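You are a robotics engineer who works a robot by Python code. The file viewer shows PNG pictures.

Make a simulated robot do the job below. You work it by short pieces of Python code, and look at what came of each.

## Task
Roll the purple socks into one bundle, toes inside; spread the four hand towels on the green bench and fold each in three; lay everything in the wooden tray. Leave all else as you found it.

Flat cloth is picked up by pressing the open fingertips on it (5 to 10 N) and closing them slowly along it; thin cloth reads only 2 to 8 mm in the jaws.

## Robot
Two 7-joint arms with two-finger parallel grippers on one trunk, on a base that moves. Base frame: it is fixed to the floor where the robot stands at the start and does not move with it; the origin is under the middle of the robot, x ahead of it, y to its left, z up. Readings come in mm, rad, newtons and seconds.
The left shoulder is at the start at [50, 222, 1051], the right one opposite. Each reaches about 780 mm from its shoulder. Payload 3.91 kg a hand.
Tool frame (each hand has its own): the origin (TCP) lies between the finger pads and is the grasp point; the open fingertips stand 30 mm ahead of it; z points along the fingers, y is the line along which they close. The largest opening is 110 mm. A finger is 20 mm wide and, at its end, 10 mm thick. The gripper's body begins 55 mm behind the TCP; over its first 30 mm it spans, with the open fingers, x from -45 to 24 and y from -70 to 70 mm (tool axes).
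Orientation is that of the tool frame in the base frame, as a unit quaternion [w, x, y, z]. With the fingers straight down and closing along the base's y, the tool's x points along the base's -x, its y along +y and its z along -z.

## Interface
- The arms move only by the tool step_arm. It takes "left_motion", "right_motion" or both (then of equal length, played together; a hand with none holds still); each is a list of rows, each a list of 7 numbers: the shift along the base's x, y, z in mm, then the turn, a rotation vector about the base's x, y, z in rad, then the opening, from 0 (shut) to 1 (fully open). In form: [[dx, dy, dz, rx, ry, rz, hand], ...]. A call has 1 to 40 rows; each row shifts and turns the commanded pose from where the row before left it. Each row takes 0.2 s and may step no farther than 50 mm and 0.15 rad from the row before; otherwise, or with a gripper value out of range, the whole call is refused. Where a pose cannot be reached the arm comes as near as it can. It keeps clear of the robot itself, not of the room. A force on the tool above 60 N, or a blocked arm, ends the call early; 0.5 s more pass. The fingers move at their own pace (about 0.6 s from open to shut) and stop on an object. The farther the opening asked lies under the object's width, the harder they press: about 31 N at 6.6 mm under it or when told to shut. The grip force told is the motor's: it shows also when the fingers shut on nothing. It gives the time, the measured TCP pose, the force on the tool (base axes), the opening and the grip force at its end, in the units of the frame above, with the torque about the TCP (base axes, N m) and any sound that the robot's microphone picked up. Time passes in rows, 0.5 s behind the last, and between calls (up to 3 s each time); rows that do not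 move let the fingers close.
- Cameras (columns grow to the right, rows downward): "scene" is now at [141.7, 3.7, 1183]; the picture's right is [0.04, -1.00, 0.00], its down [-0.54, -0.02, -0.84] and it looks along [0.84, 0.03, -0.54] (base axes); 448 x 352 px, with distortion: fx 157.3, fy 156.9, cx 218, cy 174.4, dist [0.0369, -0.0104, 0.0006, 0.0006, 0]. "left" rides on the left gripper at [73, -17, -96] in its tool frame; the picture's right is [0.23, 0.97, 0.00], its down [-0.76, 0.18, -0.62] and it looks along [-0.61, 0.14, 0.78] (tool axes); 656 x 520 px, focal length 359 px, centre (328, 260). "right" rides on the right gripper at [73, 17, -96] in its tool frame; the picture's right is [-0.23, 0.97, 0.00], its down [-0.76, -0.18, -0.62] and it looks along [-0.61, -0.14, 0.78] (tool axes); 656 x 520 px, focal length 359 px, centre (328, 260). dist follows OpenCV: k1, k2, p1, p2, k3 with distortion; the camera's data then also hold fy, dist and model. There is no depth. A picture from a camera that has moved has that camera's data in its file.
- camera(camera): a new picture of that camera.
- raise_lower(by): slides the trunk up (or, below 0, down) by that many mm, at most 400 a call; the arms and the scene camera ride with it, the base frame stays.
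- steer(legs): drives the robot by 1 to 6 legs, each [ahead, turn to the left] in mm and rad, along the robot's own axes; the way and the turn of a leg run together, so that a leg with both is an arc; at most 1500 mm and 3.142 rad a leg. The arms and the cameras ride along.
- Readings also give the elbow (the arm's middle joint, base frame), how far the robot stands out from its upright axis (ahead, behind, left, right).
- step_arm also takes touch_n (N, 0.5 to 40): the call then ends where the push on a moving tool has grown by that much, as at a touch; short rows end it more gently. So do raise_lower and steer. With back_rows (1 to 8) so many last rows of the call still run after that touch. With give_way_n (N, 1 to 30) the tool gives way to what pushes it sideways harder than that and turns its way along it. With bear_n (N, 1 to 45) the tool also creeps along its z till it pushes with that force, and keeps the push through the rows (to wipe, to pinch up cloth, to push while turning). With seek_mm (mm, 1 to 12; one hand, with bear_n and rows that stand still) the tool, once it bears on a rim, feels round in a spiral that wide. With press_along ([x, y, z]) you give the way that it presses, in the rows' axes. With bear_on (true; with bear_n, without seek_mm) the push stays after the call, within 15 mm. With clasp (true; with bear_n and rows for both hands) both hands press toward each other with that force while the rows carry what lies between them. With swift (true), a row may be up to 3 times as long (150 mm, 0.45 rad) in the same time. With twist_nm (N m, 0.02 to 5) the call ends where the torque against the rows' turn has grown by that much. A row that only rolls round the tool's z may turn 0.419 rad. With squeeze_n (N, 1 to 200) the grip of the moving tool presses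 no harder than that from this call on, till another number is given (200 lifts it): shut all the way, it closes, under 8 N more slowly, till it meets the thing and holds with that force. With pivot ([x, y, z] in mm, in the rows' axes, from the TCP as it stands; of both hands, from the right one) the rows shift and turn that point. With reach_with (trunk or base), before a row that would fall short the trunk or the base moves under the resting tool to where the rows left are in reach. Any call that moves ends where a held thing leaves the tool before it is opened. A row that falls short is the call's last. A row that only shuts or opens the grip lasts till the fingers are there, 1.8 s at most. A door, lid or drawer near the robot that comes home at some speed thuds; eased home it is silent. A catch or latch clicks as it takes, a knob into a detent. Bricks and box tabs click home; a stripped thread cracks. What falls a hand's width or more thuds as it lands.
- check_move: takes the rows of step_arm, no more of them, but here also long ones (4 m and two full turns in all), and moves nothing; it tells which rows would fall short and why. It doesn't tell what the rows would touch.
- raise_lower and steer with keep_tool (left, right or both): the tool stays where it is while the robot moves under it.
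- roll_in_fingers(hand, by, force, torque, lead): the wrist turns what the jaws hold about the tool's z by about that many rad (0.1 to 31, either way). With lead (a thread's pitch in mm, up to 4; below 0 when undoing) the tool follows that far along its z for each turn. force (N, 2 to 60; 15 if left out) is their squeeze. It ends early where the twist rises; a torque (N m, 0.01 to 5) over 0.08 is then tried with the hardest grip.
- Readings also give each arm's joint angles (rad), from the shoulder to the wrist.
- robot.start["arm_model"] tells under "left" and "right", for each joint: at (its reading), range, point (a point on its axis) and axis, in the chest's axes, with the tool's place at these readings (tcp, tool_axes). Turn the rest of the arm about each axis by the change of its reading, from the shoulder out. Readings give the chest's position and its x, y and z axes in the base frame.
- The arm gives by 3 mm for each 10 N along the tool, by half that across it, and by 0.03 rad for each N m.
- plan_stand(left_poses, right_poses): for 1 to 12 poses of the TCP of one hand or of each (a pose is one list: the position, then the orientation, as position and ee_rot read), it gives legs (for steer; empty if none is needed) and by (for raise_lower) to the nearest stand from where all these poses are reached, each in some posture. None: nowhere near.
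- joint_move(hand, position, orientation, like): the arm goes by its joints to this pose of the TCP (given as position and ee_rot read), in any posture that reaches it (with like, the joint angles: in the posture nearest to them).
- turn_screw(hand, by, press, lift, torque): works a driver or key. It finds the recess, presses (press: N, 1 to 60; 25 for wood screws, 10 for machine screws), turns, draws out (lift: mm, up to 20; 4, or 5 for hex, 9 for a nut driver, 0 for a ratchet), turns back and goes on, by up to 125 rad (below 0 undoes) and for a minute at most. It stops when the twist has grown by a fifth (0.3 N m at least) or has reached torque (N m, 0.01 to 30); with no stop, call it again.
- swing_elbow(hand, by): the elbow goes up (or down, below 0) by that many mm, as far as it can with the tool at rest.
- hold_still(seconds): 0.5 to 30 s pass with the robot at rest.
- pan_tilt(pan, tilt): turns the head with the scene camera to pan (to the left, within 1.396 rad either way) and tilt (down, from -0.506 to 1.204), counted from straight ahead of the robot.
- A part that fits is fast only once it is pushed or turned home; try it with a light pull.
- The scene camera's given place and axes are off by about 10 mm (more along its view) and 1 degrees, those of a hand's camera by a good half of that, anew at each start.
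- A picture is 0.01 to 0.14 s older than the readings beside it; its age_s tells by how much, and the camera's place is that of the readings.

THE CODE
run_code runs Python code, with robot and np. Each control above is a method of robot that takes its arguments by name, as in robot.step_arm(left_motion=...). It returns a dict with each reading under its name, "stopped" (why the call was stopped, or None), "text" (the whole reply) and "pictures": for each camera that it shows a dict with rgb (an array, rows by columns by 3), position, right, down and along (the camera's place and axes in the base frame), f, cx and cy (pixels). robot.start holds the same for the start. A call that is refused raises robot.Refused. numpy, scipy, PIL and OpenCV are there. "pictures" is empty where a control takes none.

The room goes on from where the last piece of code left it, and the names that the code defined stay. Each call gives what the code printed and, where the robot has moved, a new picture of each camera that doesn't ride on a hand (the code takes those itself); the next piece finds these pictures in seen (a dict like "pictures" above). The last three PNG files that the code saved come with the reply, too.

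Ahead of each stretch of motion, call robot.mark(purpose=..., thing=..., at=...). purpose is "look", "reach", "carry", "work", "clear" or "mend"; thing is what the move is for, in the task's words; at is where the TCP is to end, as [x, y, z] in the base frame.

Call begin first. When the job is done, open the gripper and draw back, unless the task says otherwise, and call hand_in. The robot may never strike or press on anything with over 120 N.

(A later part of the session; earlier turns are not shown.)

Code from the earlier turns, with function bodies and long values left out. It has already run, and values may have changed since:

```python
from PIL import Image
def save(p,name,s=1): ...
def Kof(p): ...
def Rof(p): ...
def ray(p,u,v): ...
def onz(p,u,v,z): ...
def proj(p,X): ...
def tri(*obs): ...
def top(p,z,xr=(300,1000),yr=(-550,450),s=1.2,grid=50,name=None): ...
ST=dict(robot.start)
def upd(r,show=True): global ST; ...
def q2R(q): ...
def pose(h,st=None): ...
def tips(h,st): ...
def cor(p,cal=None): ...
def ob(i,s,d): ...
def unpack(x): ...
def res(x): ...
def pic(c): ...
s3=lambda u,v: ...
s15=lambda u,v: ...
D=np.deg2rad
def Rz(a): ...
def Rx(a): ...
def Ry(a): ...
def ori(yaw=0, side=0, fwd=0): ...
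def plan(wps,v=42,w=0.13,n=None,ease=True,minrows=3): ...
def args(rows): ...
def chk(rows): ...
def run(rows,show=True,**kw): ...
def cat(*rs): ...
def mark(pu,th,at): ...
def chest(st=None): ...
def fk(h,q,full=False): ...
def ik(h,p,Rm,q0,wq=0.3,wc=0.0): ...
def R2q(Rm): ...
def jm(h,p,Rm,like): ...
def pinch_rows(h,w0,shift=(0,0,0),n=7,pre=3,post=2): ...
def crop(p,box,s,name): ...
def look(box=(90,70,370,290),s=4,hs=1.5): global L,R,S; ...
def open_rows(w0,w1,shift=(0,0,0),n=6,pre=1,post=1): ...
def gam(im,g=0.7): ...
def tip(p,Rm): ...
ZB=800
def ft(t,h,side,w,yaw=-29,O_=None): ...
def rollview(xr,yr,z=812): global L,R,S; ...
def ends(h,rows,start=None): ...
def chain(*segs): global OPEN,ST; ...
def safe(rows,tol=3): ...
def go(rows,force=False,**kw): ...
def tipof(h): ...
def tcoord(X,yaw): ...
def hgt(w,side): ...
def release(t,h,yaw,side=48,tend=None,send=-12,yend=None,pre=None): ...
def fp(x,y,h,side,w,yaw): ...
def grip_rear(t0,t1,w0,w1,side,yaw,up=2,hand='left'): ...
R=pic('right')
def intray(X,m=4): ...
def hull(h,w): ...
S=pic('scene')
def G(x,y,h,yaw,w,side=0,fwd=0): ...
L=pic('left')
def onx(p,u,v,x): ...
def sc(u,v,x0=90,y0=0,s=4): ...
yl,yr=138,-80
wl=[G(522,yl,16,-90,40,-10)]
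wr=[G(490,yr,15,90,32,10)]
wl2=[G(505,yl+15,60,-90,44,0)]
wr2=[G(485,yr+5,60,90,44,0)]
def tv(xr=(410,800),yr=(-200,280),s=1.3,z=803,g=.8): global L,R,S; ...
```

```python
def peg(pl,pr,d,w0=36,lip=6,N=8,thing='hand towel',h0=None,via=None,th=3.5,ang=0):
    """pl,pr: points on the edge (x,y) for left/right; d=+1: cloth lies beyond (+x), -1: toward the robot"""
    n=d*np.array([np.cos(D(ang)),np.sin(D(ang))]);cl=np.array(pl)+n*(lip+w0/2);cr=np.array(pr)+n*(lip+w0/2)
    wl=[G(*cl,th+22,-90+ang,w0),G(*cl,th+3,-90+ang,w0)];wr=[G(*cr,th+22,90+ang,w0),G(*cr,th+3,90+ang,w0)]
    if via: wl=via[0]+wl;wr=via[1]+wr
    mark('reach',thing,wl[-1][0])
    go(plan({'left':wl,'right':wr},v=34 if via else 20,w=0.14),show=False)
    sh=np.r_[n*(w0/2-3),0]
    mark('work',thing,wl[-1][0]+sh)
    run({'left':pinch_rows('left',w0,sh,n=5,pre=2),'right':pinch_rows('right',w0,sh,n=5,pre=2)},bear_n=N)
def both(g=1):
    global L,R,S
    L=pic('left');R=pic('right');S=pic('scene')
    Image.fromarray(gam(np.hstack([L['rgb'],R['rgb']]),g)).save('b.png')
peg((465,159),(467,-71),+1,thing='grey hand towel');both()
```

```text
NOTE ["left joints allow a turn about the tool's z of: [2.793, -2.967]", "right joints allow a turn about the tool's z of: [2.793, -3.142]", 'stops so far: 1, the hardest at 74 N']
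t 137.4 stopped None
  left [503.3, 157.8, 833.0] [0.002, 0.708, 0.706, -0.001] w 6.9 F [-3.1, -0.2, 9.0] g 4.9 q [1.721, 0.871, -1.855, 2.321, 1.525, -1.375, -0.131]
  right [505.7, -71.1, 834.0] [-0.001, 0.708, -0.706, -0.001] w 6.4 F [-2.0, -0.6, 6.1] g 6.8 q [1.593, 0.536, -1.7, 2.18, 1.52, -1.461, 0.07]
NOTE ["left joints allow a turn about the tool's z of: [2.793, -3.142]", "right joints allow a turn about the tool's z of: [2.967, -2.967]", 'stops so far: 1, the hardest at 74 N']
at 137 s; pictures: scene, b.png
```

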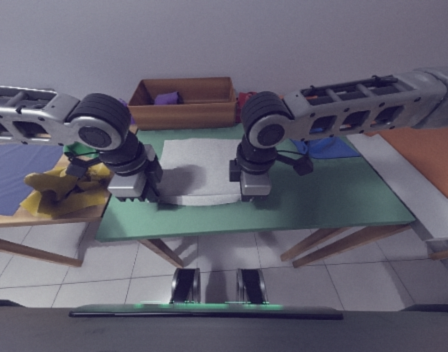

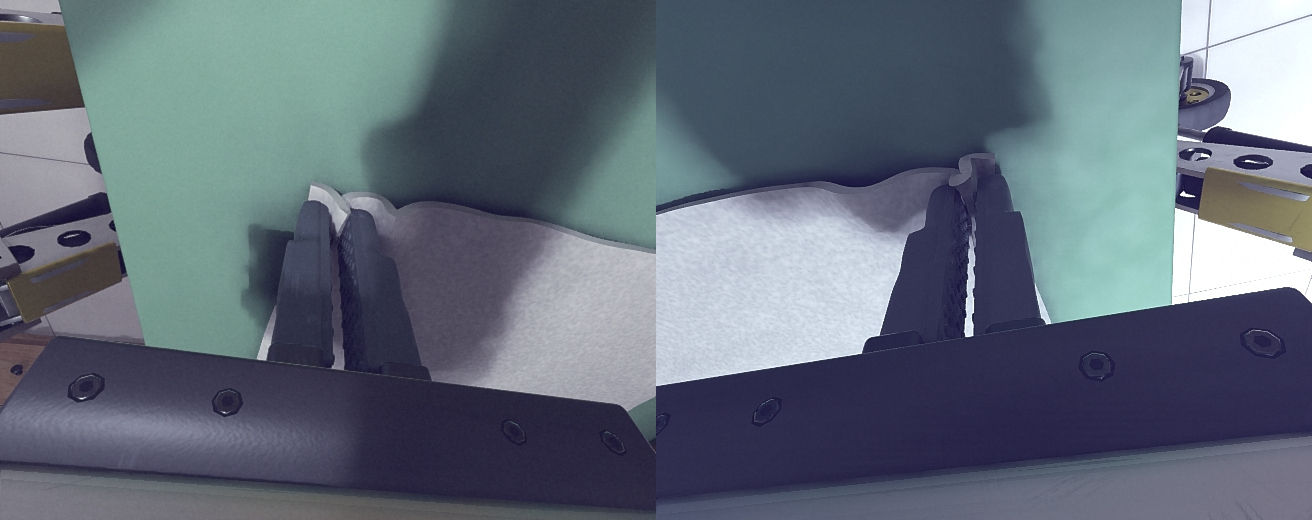

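```python
def foldpath(d,xl,xr,yl,yr,hend=17,tilt=35,H=52):
    out={}
    for h,xe,y,yaw,sg in(('left',xl,yl,-90,-1),('right',xr,yr,90,1)):
        p=tipof(h);x0=p[0];Dx=xe-x0
        out[h]=[G(x0+f*Dx,p[1]+(y-p[1])*k,hh,yaw,0,sg*d*tilt*tf) for f,hh,tf,k in((0.05,H*.55,.35,.4),(0.45,H,.8,1),(0.85,H*.75,1,1),(1,hend,1,1))]
    return out
fpth=foldpath(+1,597,599,160,-72)
mark('work','grey hand towel',fpth['left'][-1][0])
go(plan(fpth,v=20,w=0.14))
tv();Image.fromarray(np.hstack([L['rgb'],R['rgb']])).save('b.png')
```

```text
t 139.6 stopped None
  left [614.7, 160.4, 839.1] [-0.21, 0.673, 0.676, -0.214] w 3.9 F [1.3, 0.4, 0.9] g 30.8 q [1.597, 0.508, -1.817, 1.314, 2.089, -1.78, -0.773]
  right [616.7, -72.1, 839.1] [0.213, 0.676, -0.673, -0.212] w 6.0 F [-1.5, -0.8, -1.6] g 4.8 q [1.489, 0.269, -1.639, 1.168, 2.016, -1.836, -0.637]
NOTE ["left joints allow a turn about the tool's z of: [2.269, -4.014]", "right joints allow a turn about the tool's z of: [4.014, -2.443]", 'stops so far: 1, the hardest at 74 N']
at 140 s; pictures: scene, s.png, a.png, b.png
```

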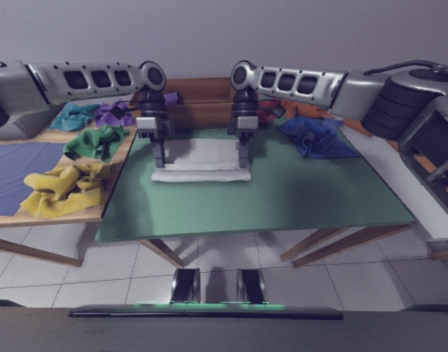

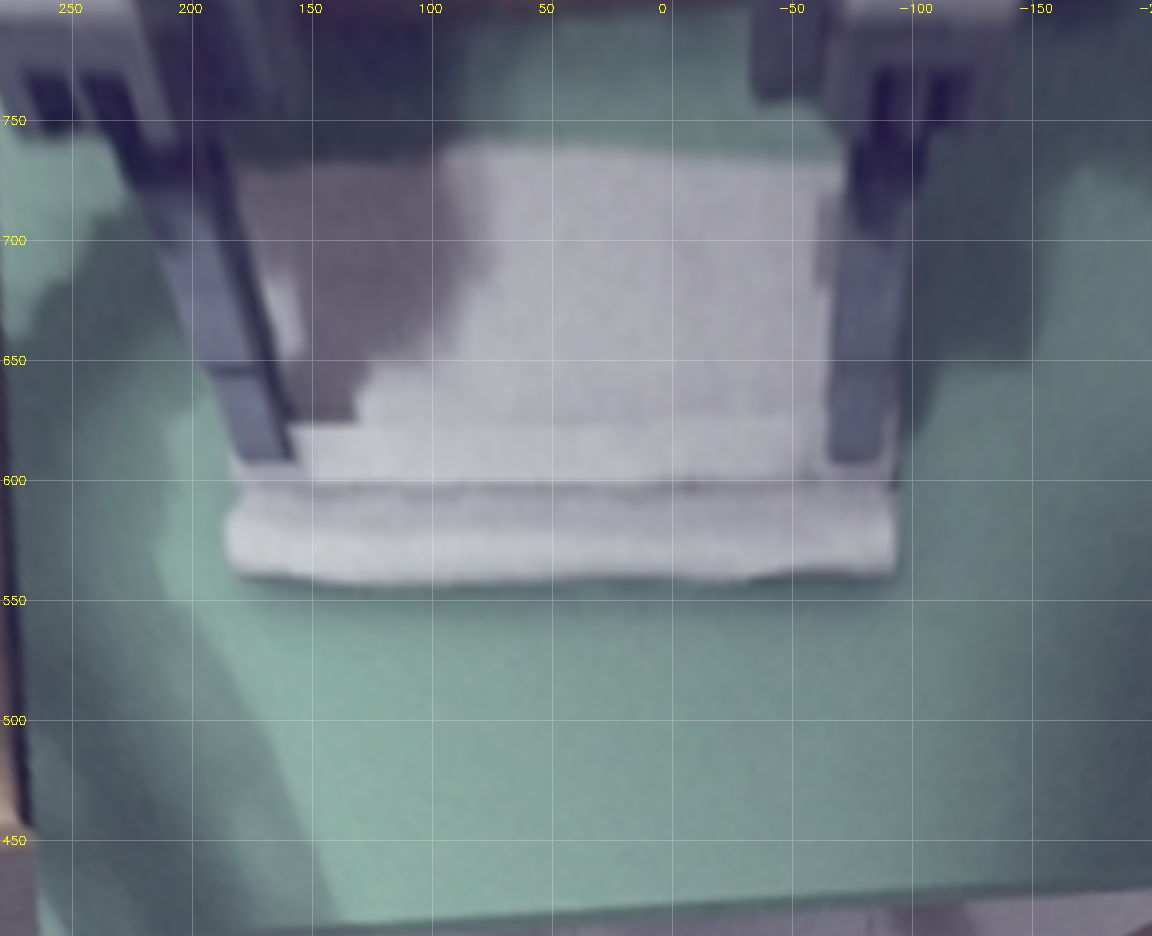

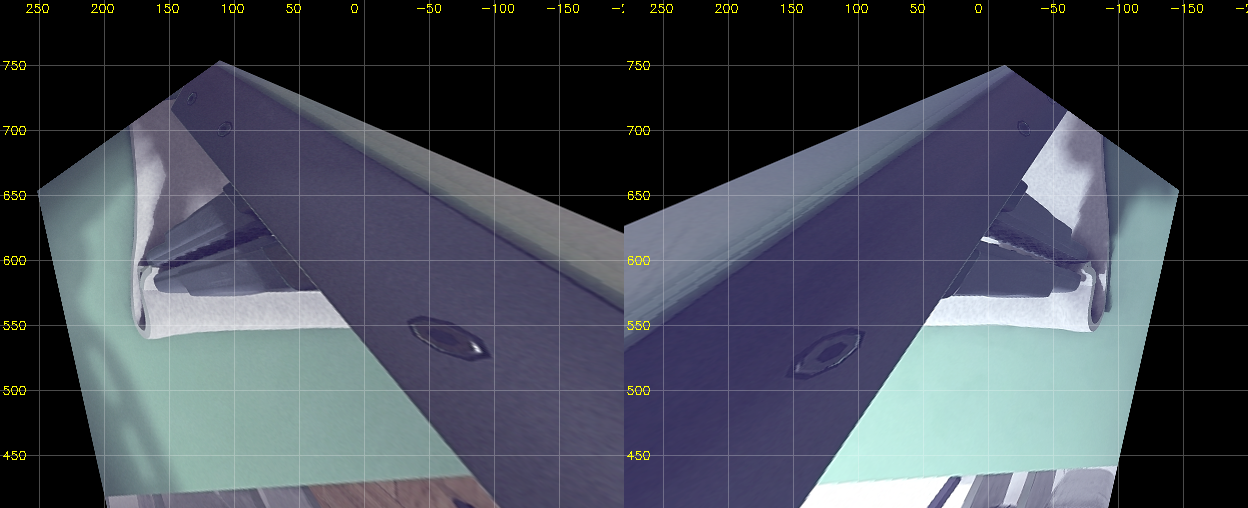

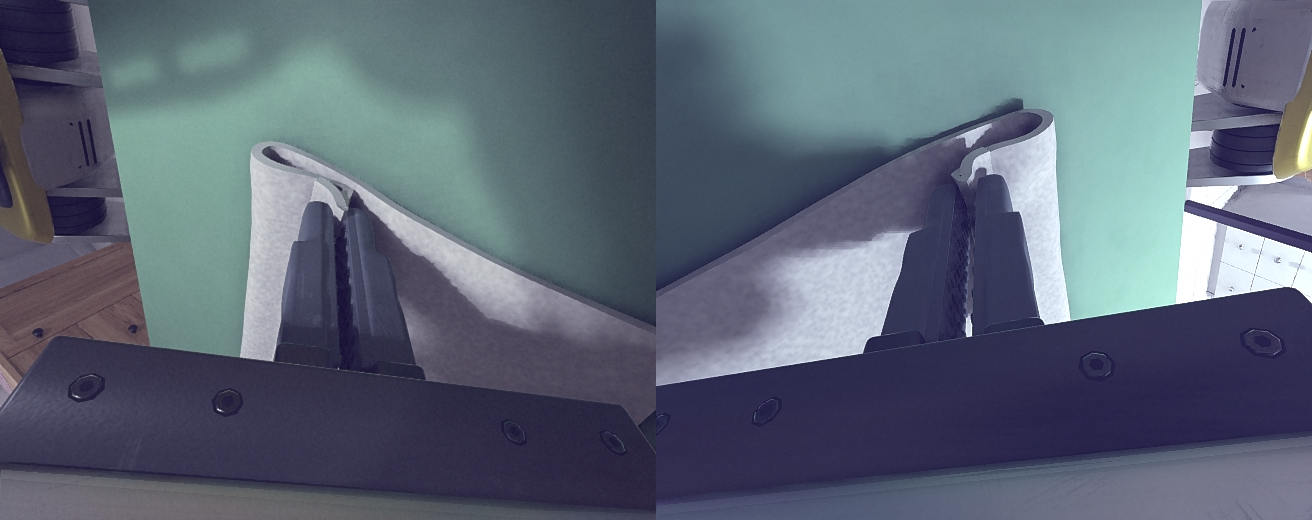

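```python
def letgo(d,tilt=35,w=30):
    a={};b={}
    for h,yaw,sg in(('left',-90,-1),('right',90,1)):
        p=tipof(h);hh=p[2]-ZB
        a[h]=[G(p[0]-d*4,p[1],hh+7,yaw,w,sg*d*tilt)]
        b[h]=[G(p[0]+d*22,p[1],hh+30,yaw,w,sg*d*tilt)]
    return a,b
a,b=letgo(+1)
b['left'].append(G(700,162,55,-90,36));b['right'].append(G(700,-73,55,90,36))
mark('reach','grey hand towel',b['left'][-1][0])
go(chain((a,dict(n=2,ease=False)),(b,dict(v=26,w=.14))))
tv()
```

```text
t 142.0 stopped None
  left [700.5, 162.0, 884.9] [-0.004, 0.706, 0.708, 0.002] w 36.3 F [0.0, -0.4, 1.1] g 0.0 q [1.77, 0.569, -1.798, 1.459, 1.749, -1.482, -0.705]
  right [700.4, -72.7, 884.5] [-0.002, -0.705, 0.71, -0.002] w 35.6 F [-0.9, 0.4, 1.2] g 0.0 q [1.691, 0.335, -1.682, 1.342, 1.695, -1.531, -0.569]
NOTE ["left joints allow a turn about the tool's z of: [2.269, -3.84]", "right joints allow a turn about the tool's z of: [3.665, -2.443]", 'stops so far: 1, the hardest at 74 N']
at 142 s; pictures: scene, s.png, a.png
```

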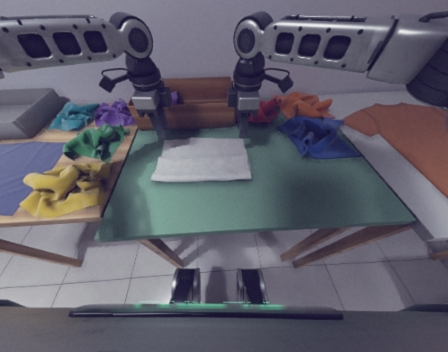

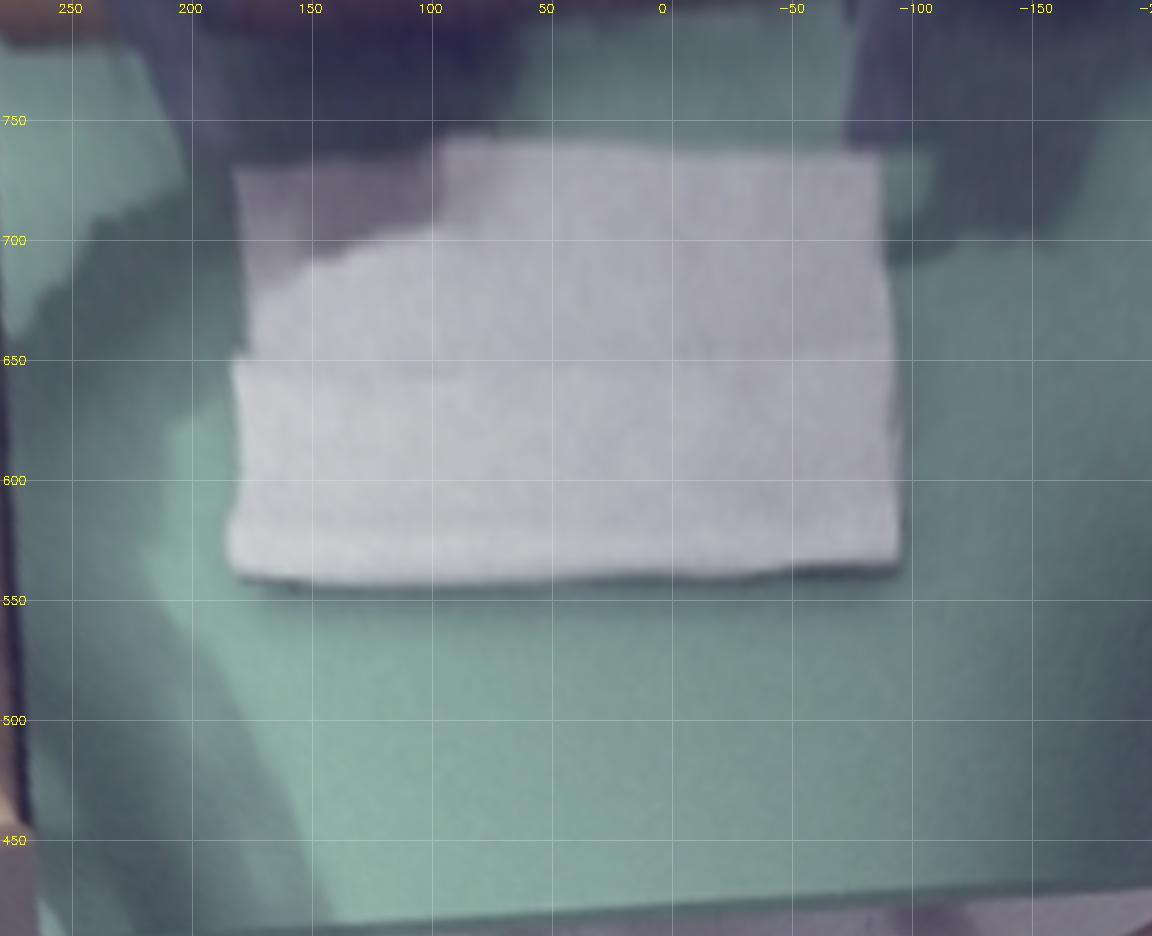

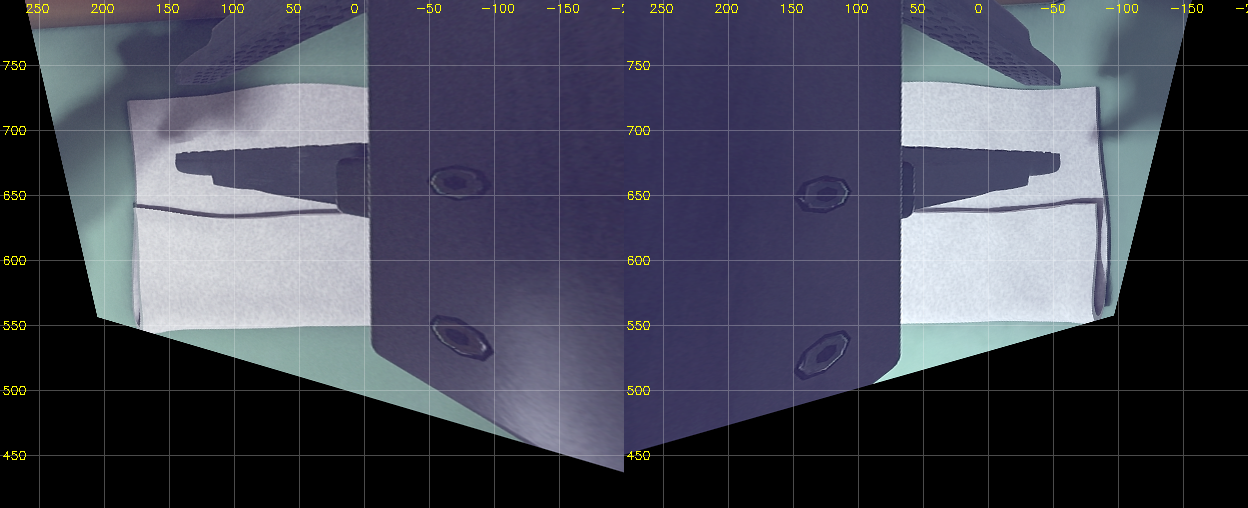

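```python
peg((724,163),(732,-68),-1,thing='grey hand towel');both()
if min(ST['left_width'],ST['right_width'])>2:
    fpth=foldpath(-1,607,611,162,-71,hend=22,H=56)
    mark('work','grey hand towel',fpth['left'][-1][0])
    go(plan(fpth,v=20,w=0.14))
    tv();Image.fromarray(np.hstack([L['rgb'],R['rgb']])).save('b.png')
```

```text
NOTE ["left joints allow a turn about the tool's z of: [2.269, -3.665]", "right joints allow a turn about the tool's z of: [3.665, -2.269]", 'stops so far: 1, the hardest at 74 N']
t 145.4 stopped None
  left [685.5, 162.7, 832.9] [0.004, 0.707, 0.707, 0.002] w 6.9 F [2.3, 0.5, 7.2] g 5.1 q [1.674, 0.613, -1.82, 1.548, 1.656, -1.374, -0.653]
  right [693.6, -67.7, 833.2] [-0.004, 0.708, -0.706, -0.002] w 6.2 F [2.9, -0.6, 8.2] g 7.0 q [1.609, 0.337, -1.731, 1.374, 1.639, -1.424, -0.548]
NOTE ["left joints allow a turn about the tool's z of: [2.269, -3.665]", "right joints allow a turn about the tool's z of: [3.491, -2.443]", 'stops so far: 1, the hardest at 74 N']
t 147.9 stopped None
  left [588.3, 162.3, 842.7] [0.21, 0.675, 0.675, 0.211] w 3.9 F [-0.4, -0.5, 1.7] g 31.3 q [1.716, 0.878, -1.963, 2.395, 0.801, -1.33, 0.106]
  right [592.2, -71.6, 842.0] [0.211, -0.674, 0.675, -0.212] w 5.3 F [2.1, 0.5, 1.0] g 4.0 q [1.698, 0.489, -1.911, 2.241, 0.883, -1.433, 0.305]
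NOTE ["left joints allow a turn about the tool's z of: [3.491, -4.363]", "right joints allow a turn about the tool's z of: [3.491, -3.84]", 'stops so far: 1, the hardest at 74 N']
at 148 s; pictures: scene, s.png, a.png, b.png
```

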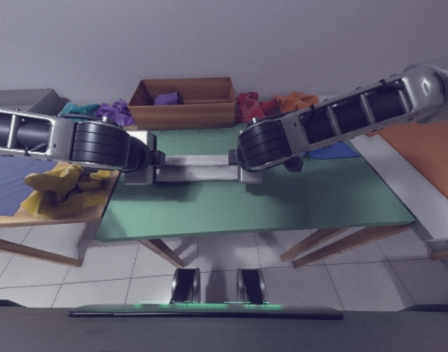

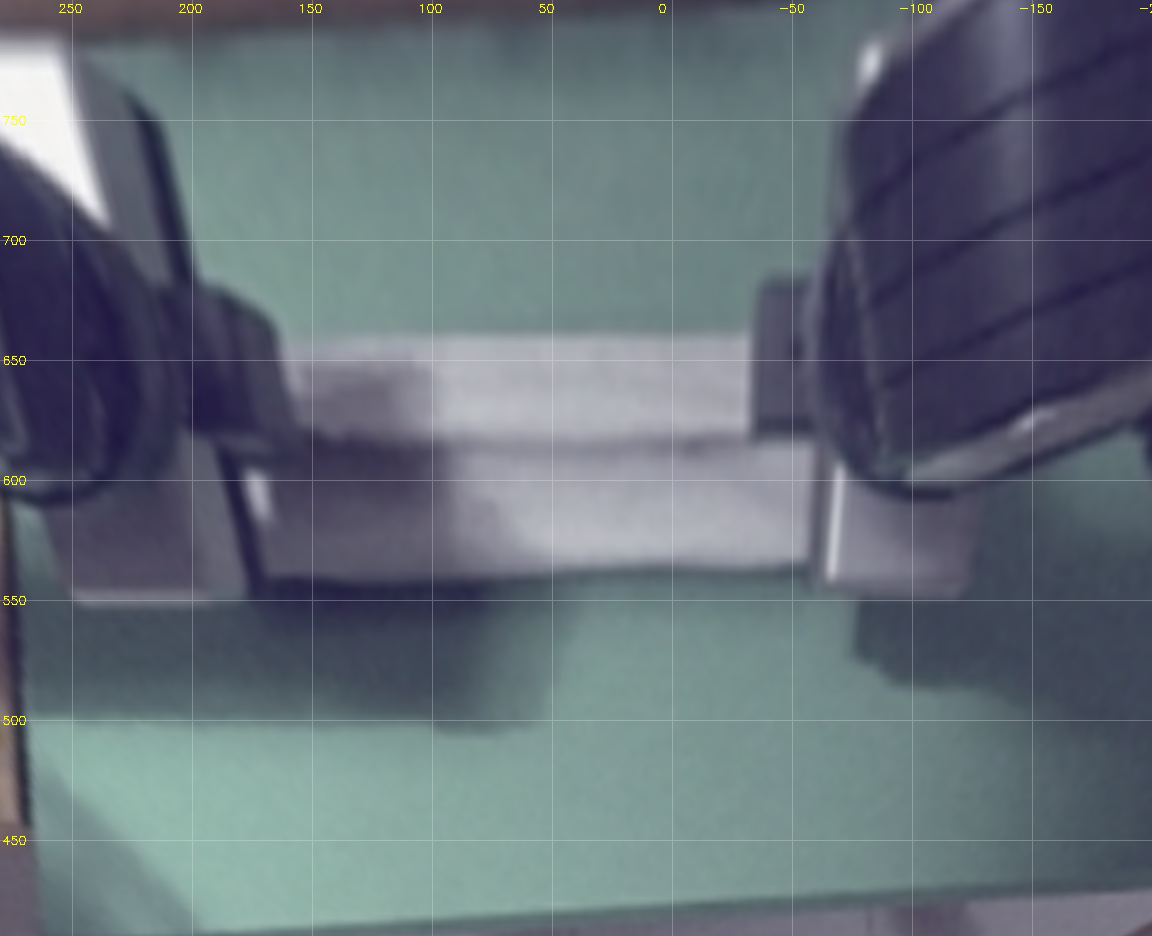

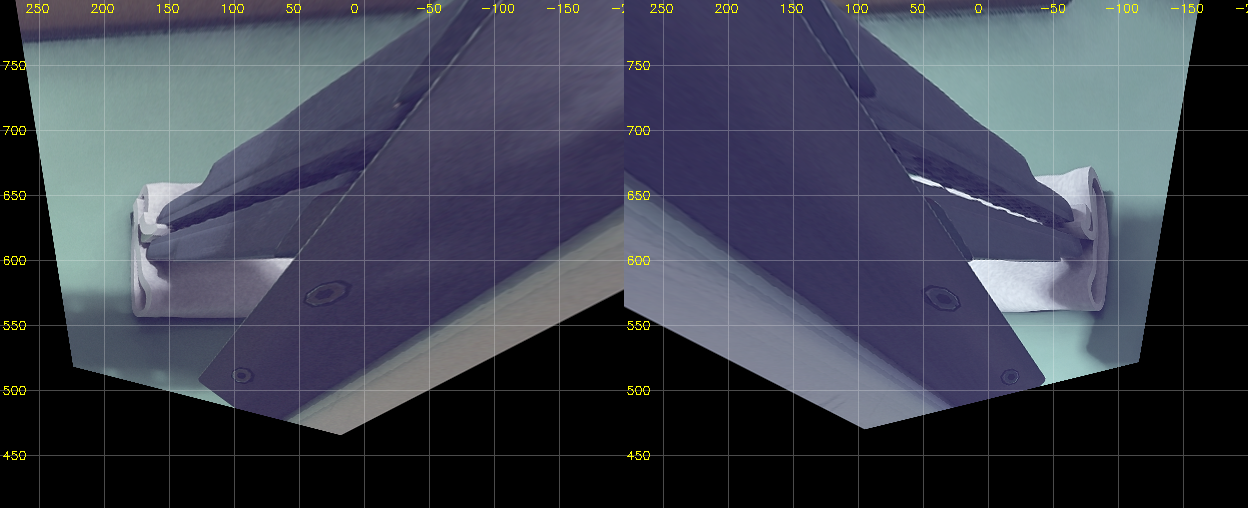

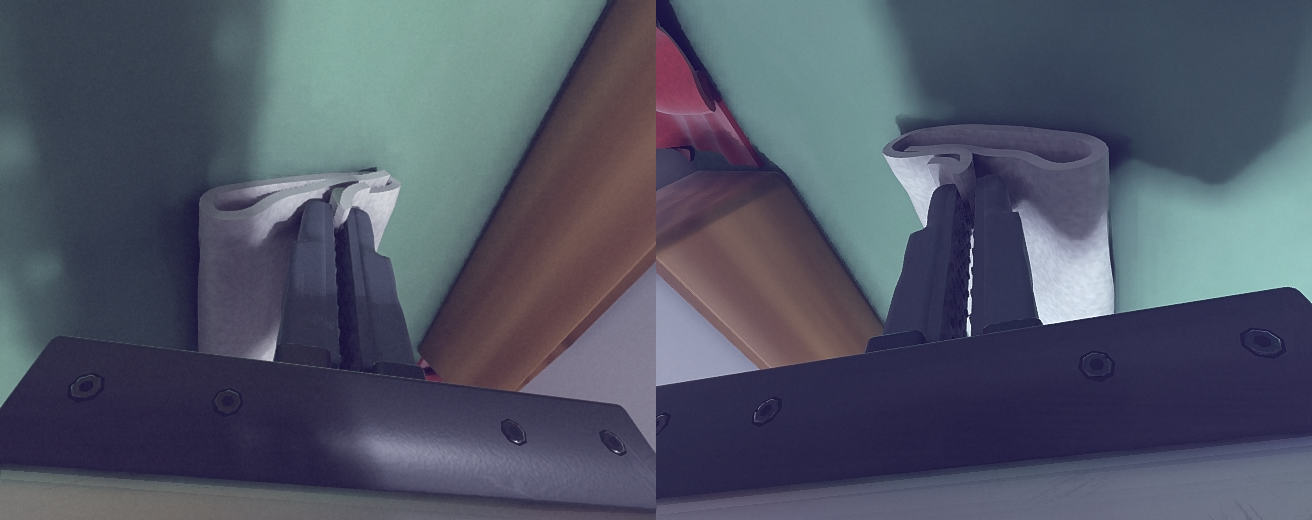

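```python
a,b=letgo(-1)
b['left']+=[G(590,165,68,-45,43,5),G(602,162,48,0,43,-14)];b['right']+=[G(594,-78,68,45,43,-5),G(605,-77,48,0,43,14)]
mark('reach','grey hand towel',b['left'][-1][0])
go(chain((a,dict(n=2,ease=False)),(b,dict(v=26,w=.14))))
tv(z=808);Image.fromarray(np.hstack([L['rgb'],R['rgb']])).save('b.png')
```

```text
t 151.9 stopped None
  left [602.0, 169.4, 876.3] [0.001, 0.001, 0.993, -0.122] w 43.7 F [0.5, 0.2, 0.1] g 0.1 q [1.689, 0.939, -1.688, 1.962, 1.756, -1.318, 0.997]
  right [605.4, -84.5, 876.8] [0.0, -0.002, 0.992, 0.123] w 43.5 F [-0.4, -1.1, 0.3] g 0.0 q [1.587, 0.675, -1.56, 1.89, 1.677, -1.356, 1.201]
NOTE ["left joints allow a turn about the tool's z of: [4.014, -2.269]", "right joints allow a turn about the tool's z of: [1.745, -4.189]", 'stops so far: 1, the hardest at 74 N']
at 152 s; pictures: scene, s.png, a.png, b.png
```

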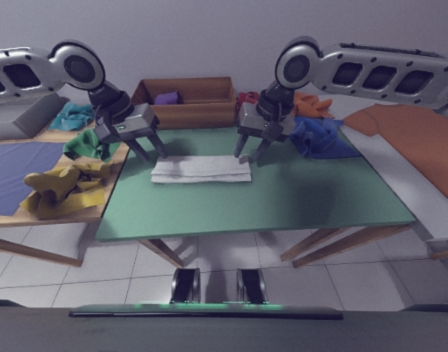

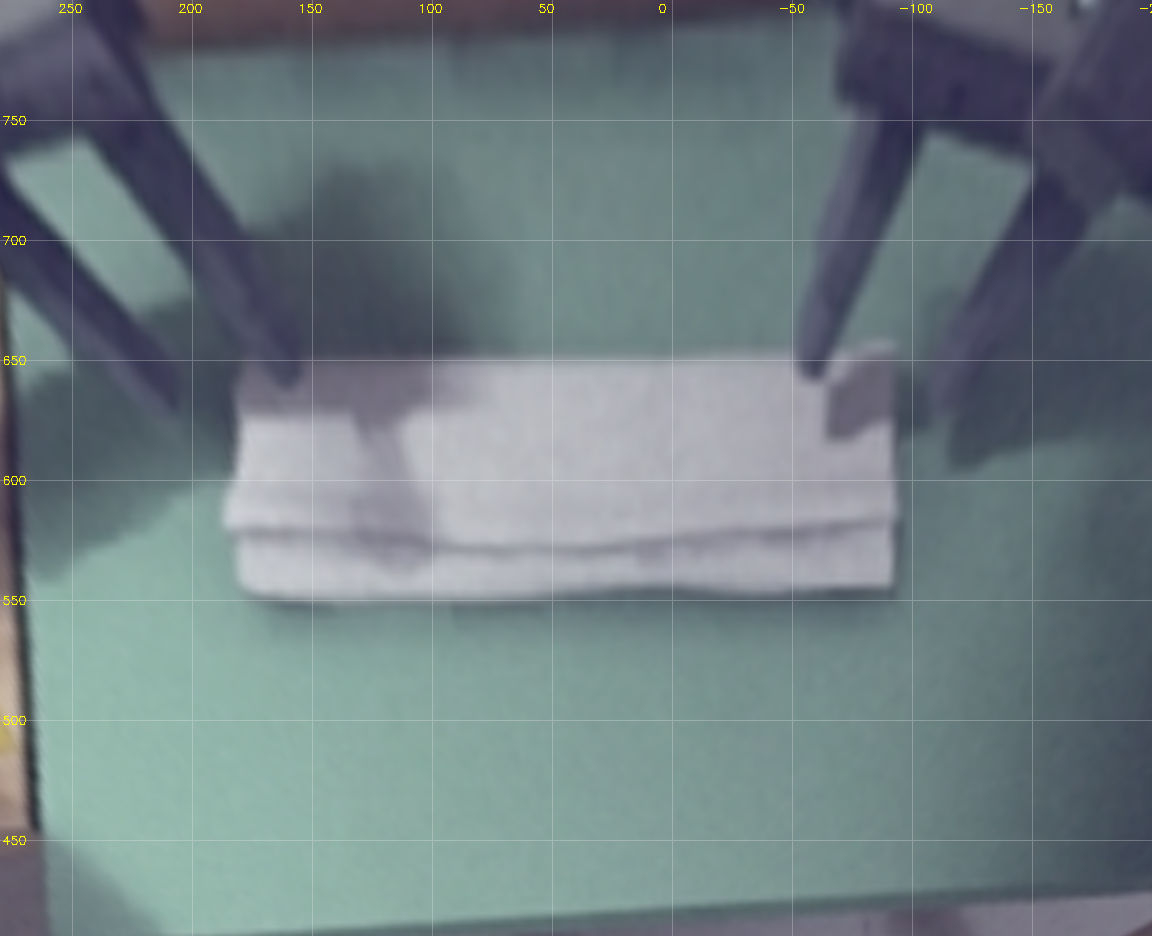

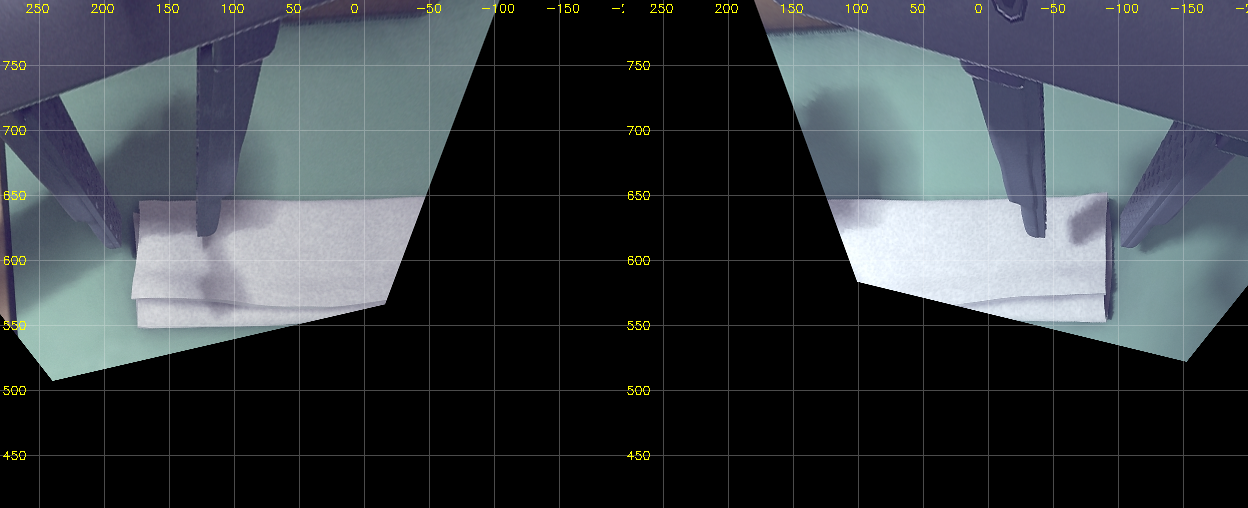

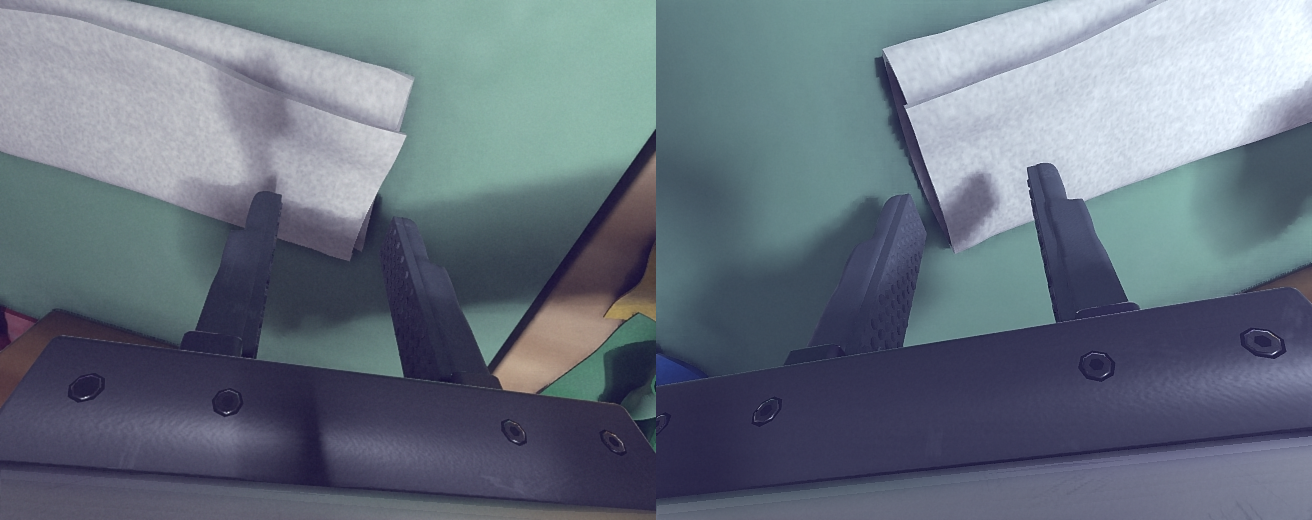

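```python
def endgrip(pl,pr,thing,w0=43,side=14,ang=0,N=7,wend=13):
    """pl,pr: middles of the strip's left and right end"""
    e=np.array([-np.sin(D(ang)),np.cos(D(ang))])
    cl=np.array(pl)+e*(3-w0/2);cr=np.array(pr)-e*(3-w0/2);h=hgt(w0,side)+1.5
    wl=[G(*cl,h+16,ang,w0,-side),G(*cl,h,ang,w0,-side)];wr=[G(*cr,h+16,ang,w0,side),G(*cr,h,ang,w0,side)]
    mark('reach',thing,wl[-1][0]);go(plan({'left':wl,'right':wr},v=20,w=.14),show=False)
    sh=np.r_[-e*(w0-wend)/2,0]
    mark('work',thing,wl[-1][0]+sh)
    run({'left':pinch_rows('left',w0,sh,n=6,pre=1,post=2),'right':pinch_rows('right',w0,-sh,n=6,pre=1,post=2)},bear_n=N)
endgrip((598,177),(600,-93),'grey hand towel');both()
```

```text
NOTE ["left joints allow a turn about the tool's z of: [4.014, -1.92]", "right joints allow a turn about the tool's z of: [1.745, -4.189]", 'stops so far: 1, the hardest at 74 N']
t 155.3 stopped None
  left [597.7, 150.6, 838.0] [0.002, -0.001, 0.992, -0.125] w 7.6 F [-0.9, 2.0, 6.4] g 29.6 q [1.602, 0.892, -1.714, 1.969, 1.663, -1.232, 1.054]
  right [600.4, -66.5, 839.4] [0.003, 0.002, 0.992, 0.123] w 8.7 F [-0.4, -1.8, 6.0] g 31.2 q [1.51, 0.625, -1.597, 1.888, 1.578, -1.292, 1.255]
NOTE ["left joints allow a turn about the tool's z of: [4.014, -1.92]", "right joints allow a turn about the tool's z of: [1.745, -4.189]", 'stops so far: 1, the hardest at 74 N']
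at 155 s; pictures: scene, b.png
```

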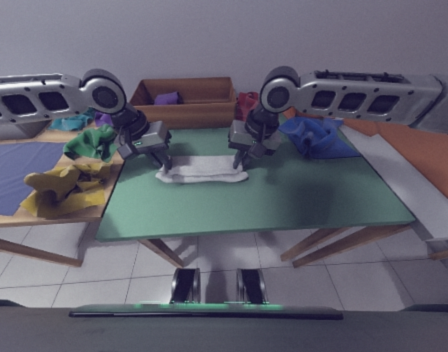

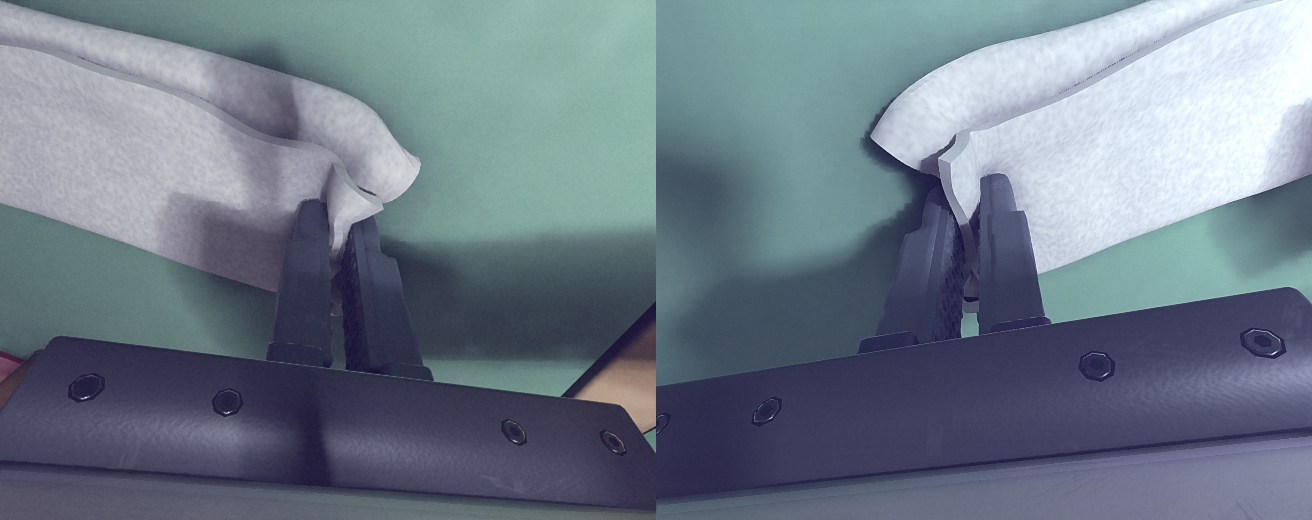

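```python
sp=np.linalg.norm(tipof('left')-tipof('right'));print(sp)
def strip(x,y,h,ang,fl,fr,w=0,side=14,s=None):
    e=np.array([-np.sin(D(ang)),np.cos(D(ang))]);s=sp if s is None else s;c=np.array([x,y])
    return G(*(c+e*s/2),h,ang,w,-side,fl),G(*(c-e*s/2),h,ang,w,side,fr)
def sw(*L_): return {'left':[a for a,b in L_],'right':[b for a,b in L_]}
wp=sw(strip(603,44,55,0,0,0),strip(690,75,135,2,6,9))
mark('carry','grey hand towel',wp['left'][-1][0])
go(plan(wp,v=28));look((100,40,340,220),hs=1.2)
```

```text
202.35498766719698
t 157.2 stopped None
  left [684.2, 182.7, 960.9] [0.048, -0.021, 0.992, -0.119] w 7.1 F [-0.6, 0.9, 0.2] g 28.1 q [1.796, 0.81, -1.587, 1.623, 1.819, -1.468, 0.871]
  right [689.0, -32.8, 959.7] [0.072, -0.007, 0.99, 0.118] w 8.5 F [0.1, -0.3, -1.0] g 31.2 q [1.714, 0.41, -1.475, 1.51, 1.67, -1.454, 1.1]
NOTE ["left joints allow a turn about the tool's z of: [3.84, -2.094]", "right joints allow a turn about the tool's z of: [1.92, -4.014]", 'stops so far: 1, the hardest at 74 N']
at 157 s; pictures: scene, l.png, r.png, s.png
```

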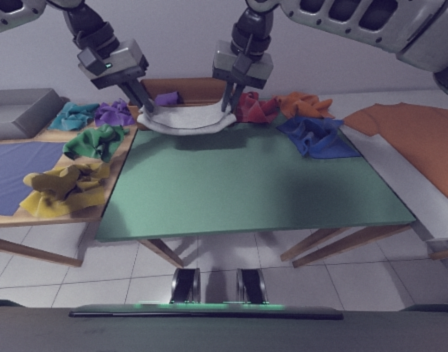

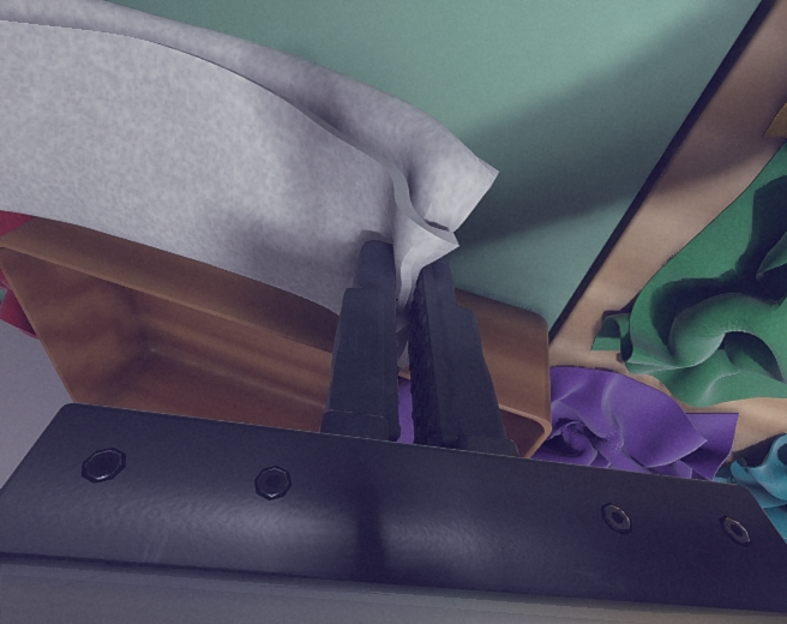

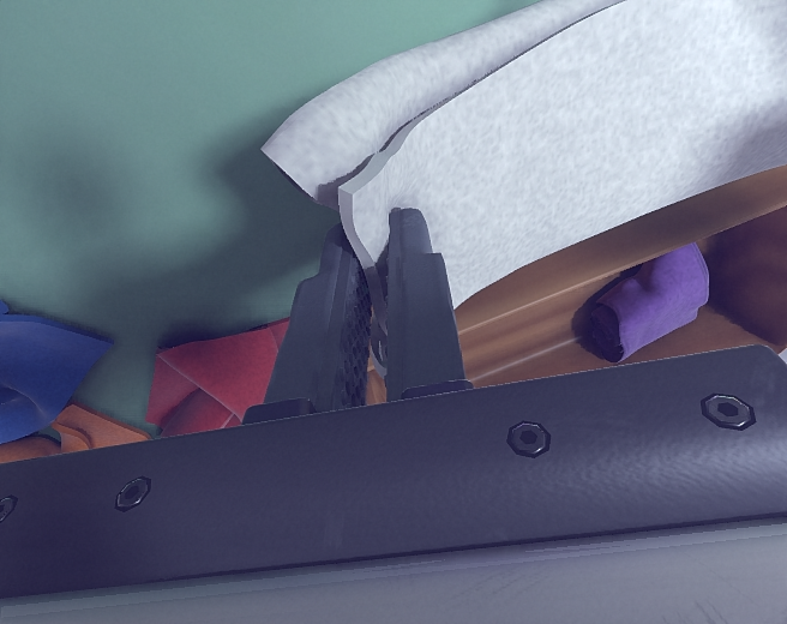

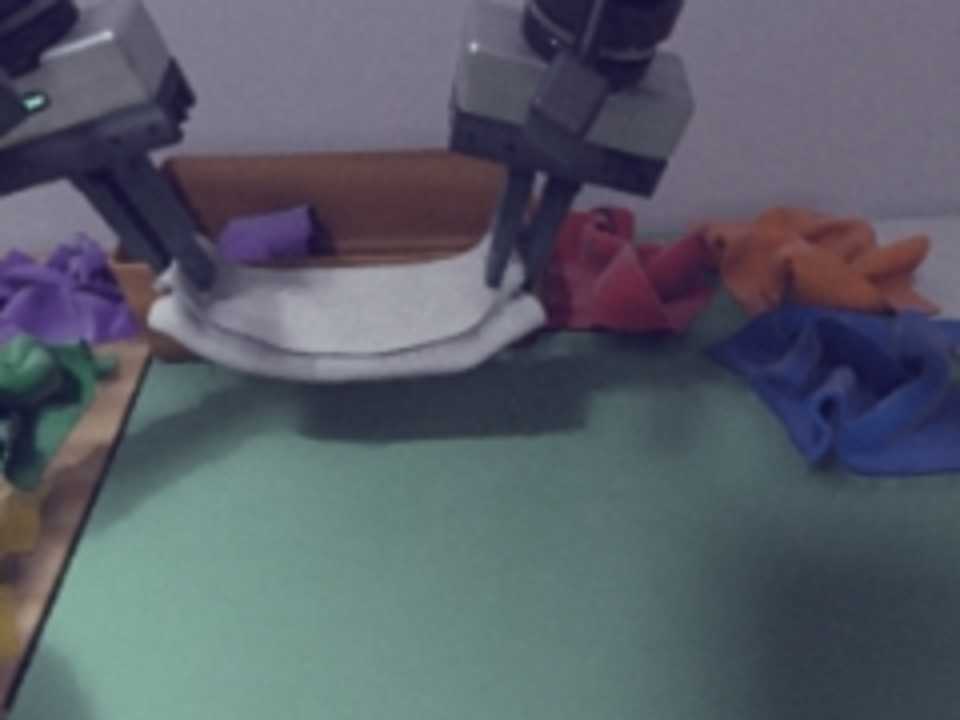

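```python
def totray(thing,hmin,xc=843,s=None):
    s=s or sp+7
    for h in range(hmin,90,2):
        wp=sw(strip(770,100,160,3,10,14,s=s),strip(xc-3,116,135,3.4,12,18,s=s),strip(xc,116,h+25,3.4,11,17,side=10,s=s),strip(xc,116,h,3.4,10,17,side=8,s=s))
        rows=plan(wp,v=26)
        try: safe(rows);break
        except Exception as ex: print(h,ex)
    mark('carry',thing,wp['left'][-1][0]);go(rows);return h,s
hh,ss=totray('grey hand towel',26)
both(.7)
```

```text
26 right row 11 tray [815. -61. 894.]
28 right row 11 tray [806. -61. 893.]
30 right row 11 tray [806. -61. 895.]
t 160.2 stopped None
  left [830.1, 223.9, 861.5] [0.094, -0.037, 0.993, -0.068] w 6.9 F [0.7, -2.5, 0.9] g 27.7 q [1.588, 0.459, -1.651, 0.833, 1.682, -1.3, 0.44]
  right [840.4, 7.6, 860.4] [0.144, -0.02, 0.986, 0.081] w 8.7 F [0.2, 1.8, 0.7] g 30.8 q [1.534, -0.143, -1.52, 0.424, 1.494, -1.229, 0.525]
NOTE ["left joints allow a turn about the tool's z of: [3.316, -2.618]", "right joints allow a turn about the tool's z of: [2.443, -3.491]", 'stops so far: 1, the hardest at 74 N']
at 160 s; pictures: scene, b.png
```

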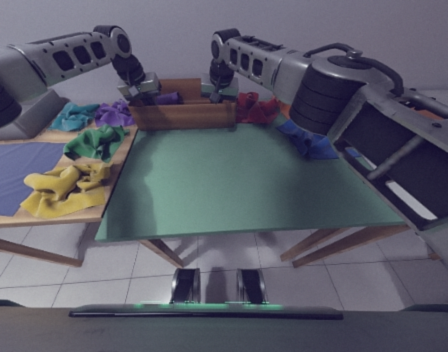

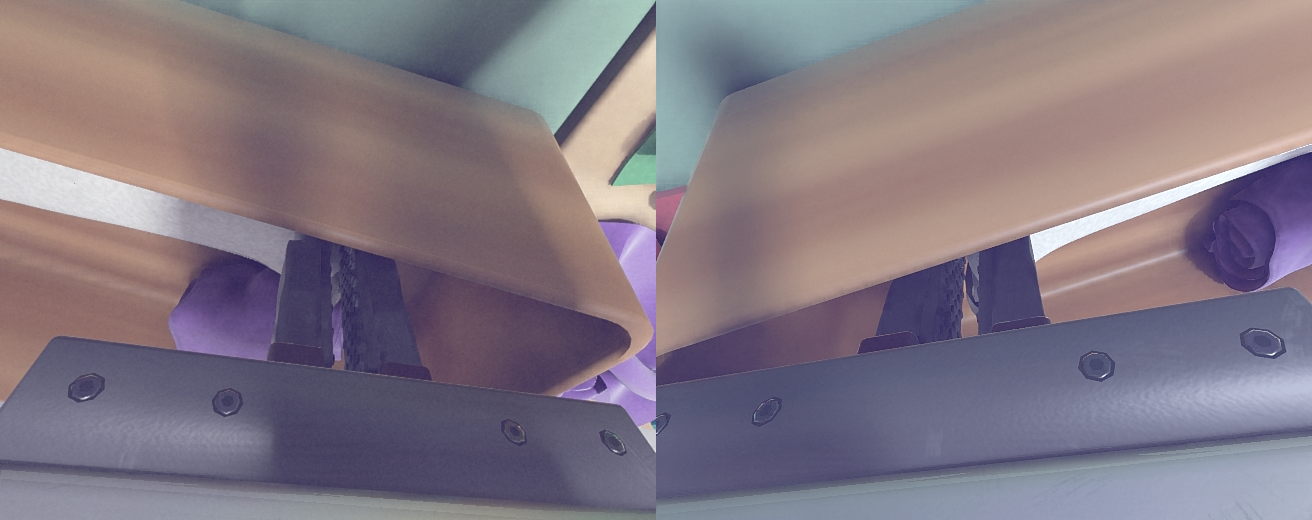

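```python
def untray(thing,h,s,xc=843):
    a=sw(strip(xc,116,h+2,3.4,10,17,w=42,side=8,s=s+16))
    b=sw(strip(xc-8,116,h+60,3.4,10,16,w=42,side=8,s=s+18),strip(xc-25,112,185,3.4,4,12,w=42,side=8,s=s+30))
    mark('clear',thing,b['left'][-1][0])
    go(chain((a,dict(n=3,ease=False)),(b,dict(v=32))))
def trayview(z=815):
    global S,L,R
    L=pic('left');R=pic('right');S=pic('scene')
    Image.fromarray(gam(np.hstack([L['rgb'],R['rgb']]),.75)).save('b.png')
    Image.fromarray(gam(np.hstack([top(p,z,(760,1020),(-80,310),1.6) for p in (L,R)]),.75)).save('a.png')
untray('grey hand towel',hh,ss);trayview()
```

```text
t 163.7 stopped None
  left [809.8, 236.4, 1014.3] [0.035, -0.032, 0.997, -0.068] w 42.1 F [0.5, -0.7, 0.9] g 0.1 q [1.843, 0.342, -1.604, 0.552, 1.772, -1.717, 0.304]
  right [818.4, -13.3, 1013.8] [0.105, -0.024, 0.992, 0.068] w 42.3 F [0.2, 0.4, 0.4] g 0.1 q [1.829, -0.208, -1.518, 0.229, 1.669, -1.567, 0.405]
NOTE ["left joints allow a turn about the tool's z of: [3.316, -2.618]", "right joints allow a turn about the tool's z of: [0.0, 0.0]", 'stops so far: 1, the hardest at 74 N']
at 164 s; pictures: scene, b.png, a.png
```

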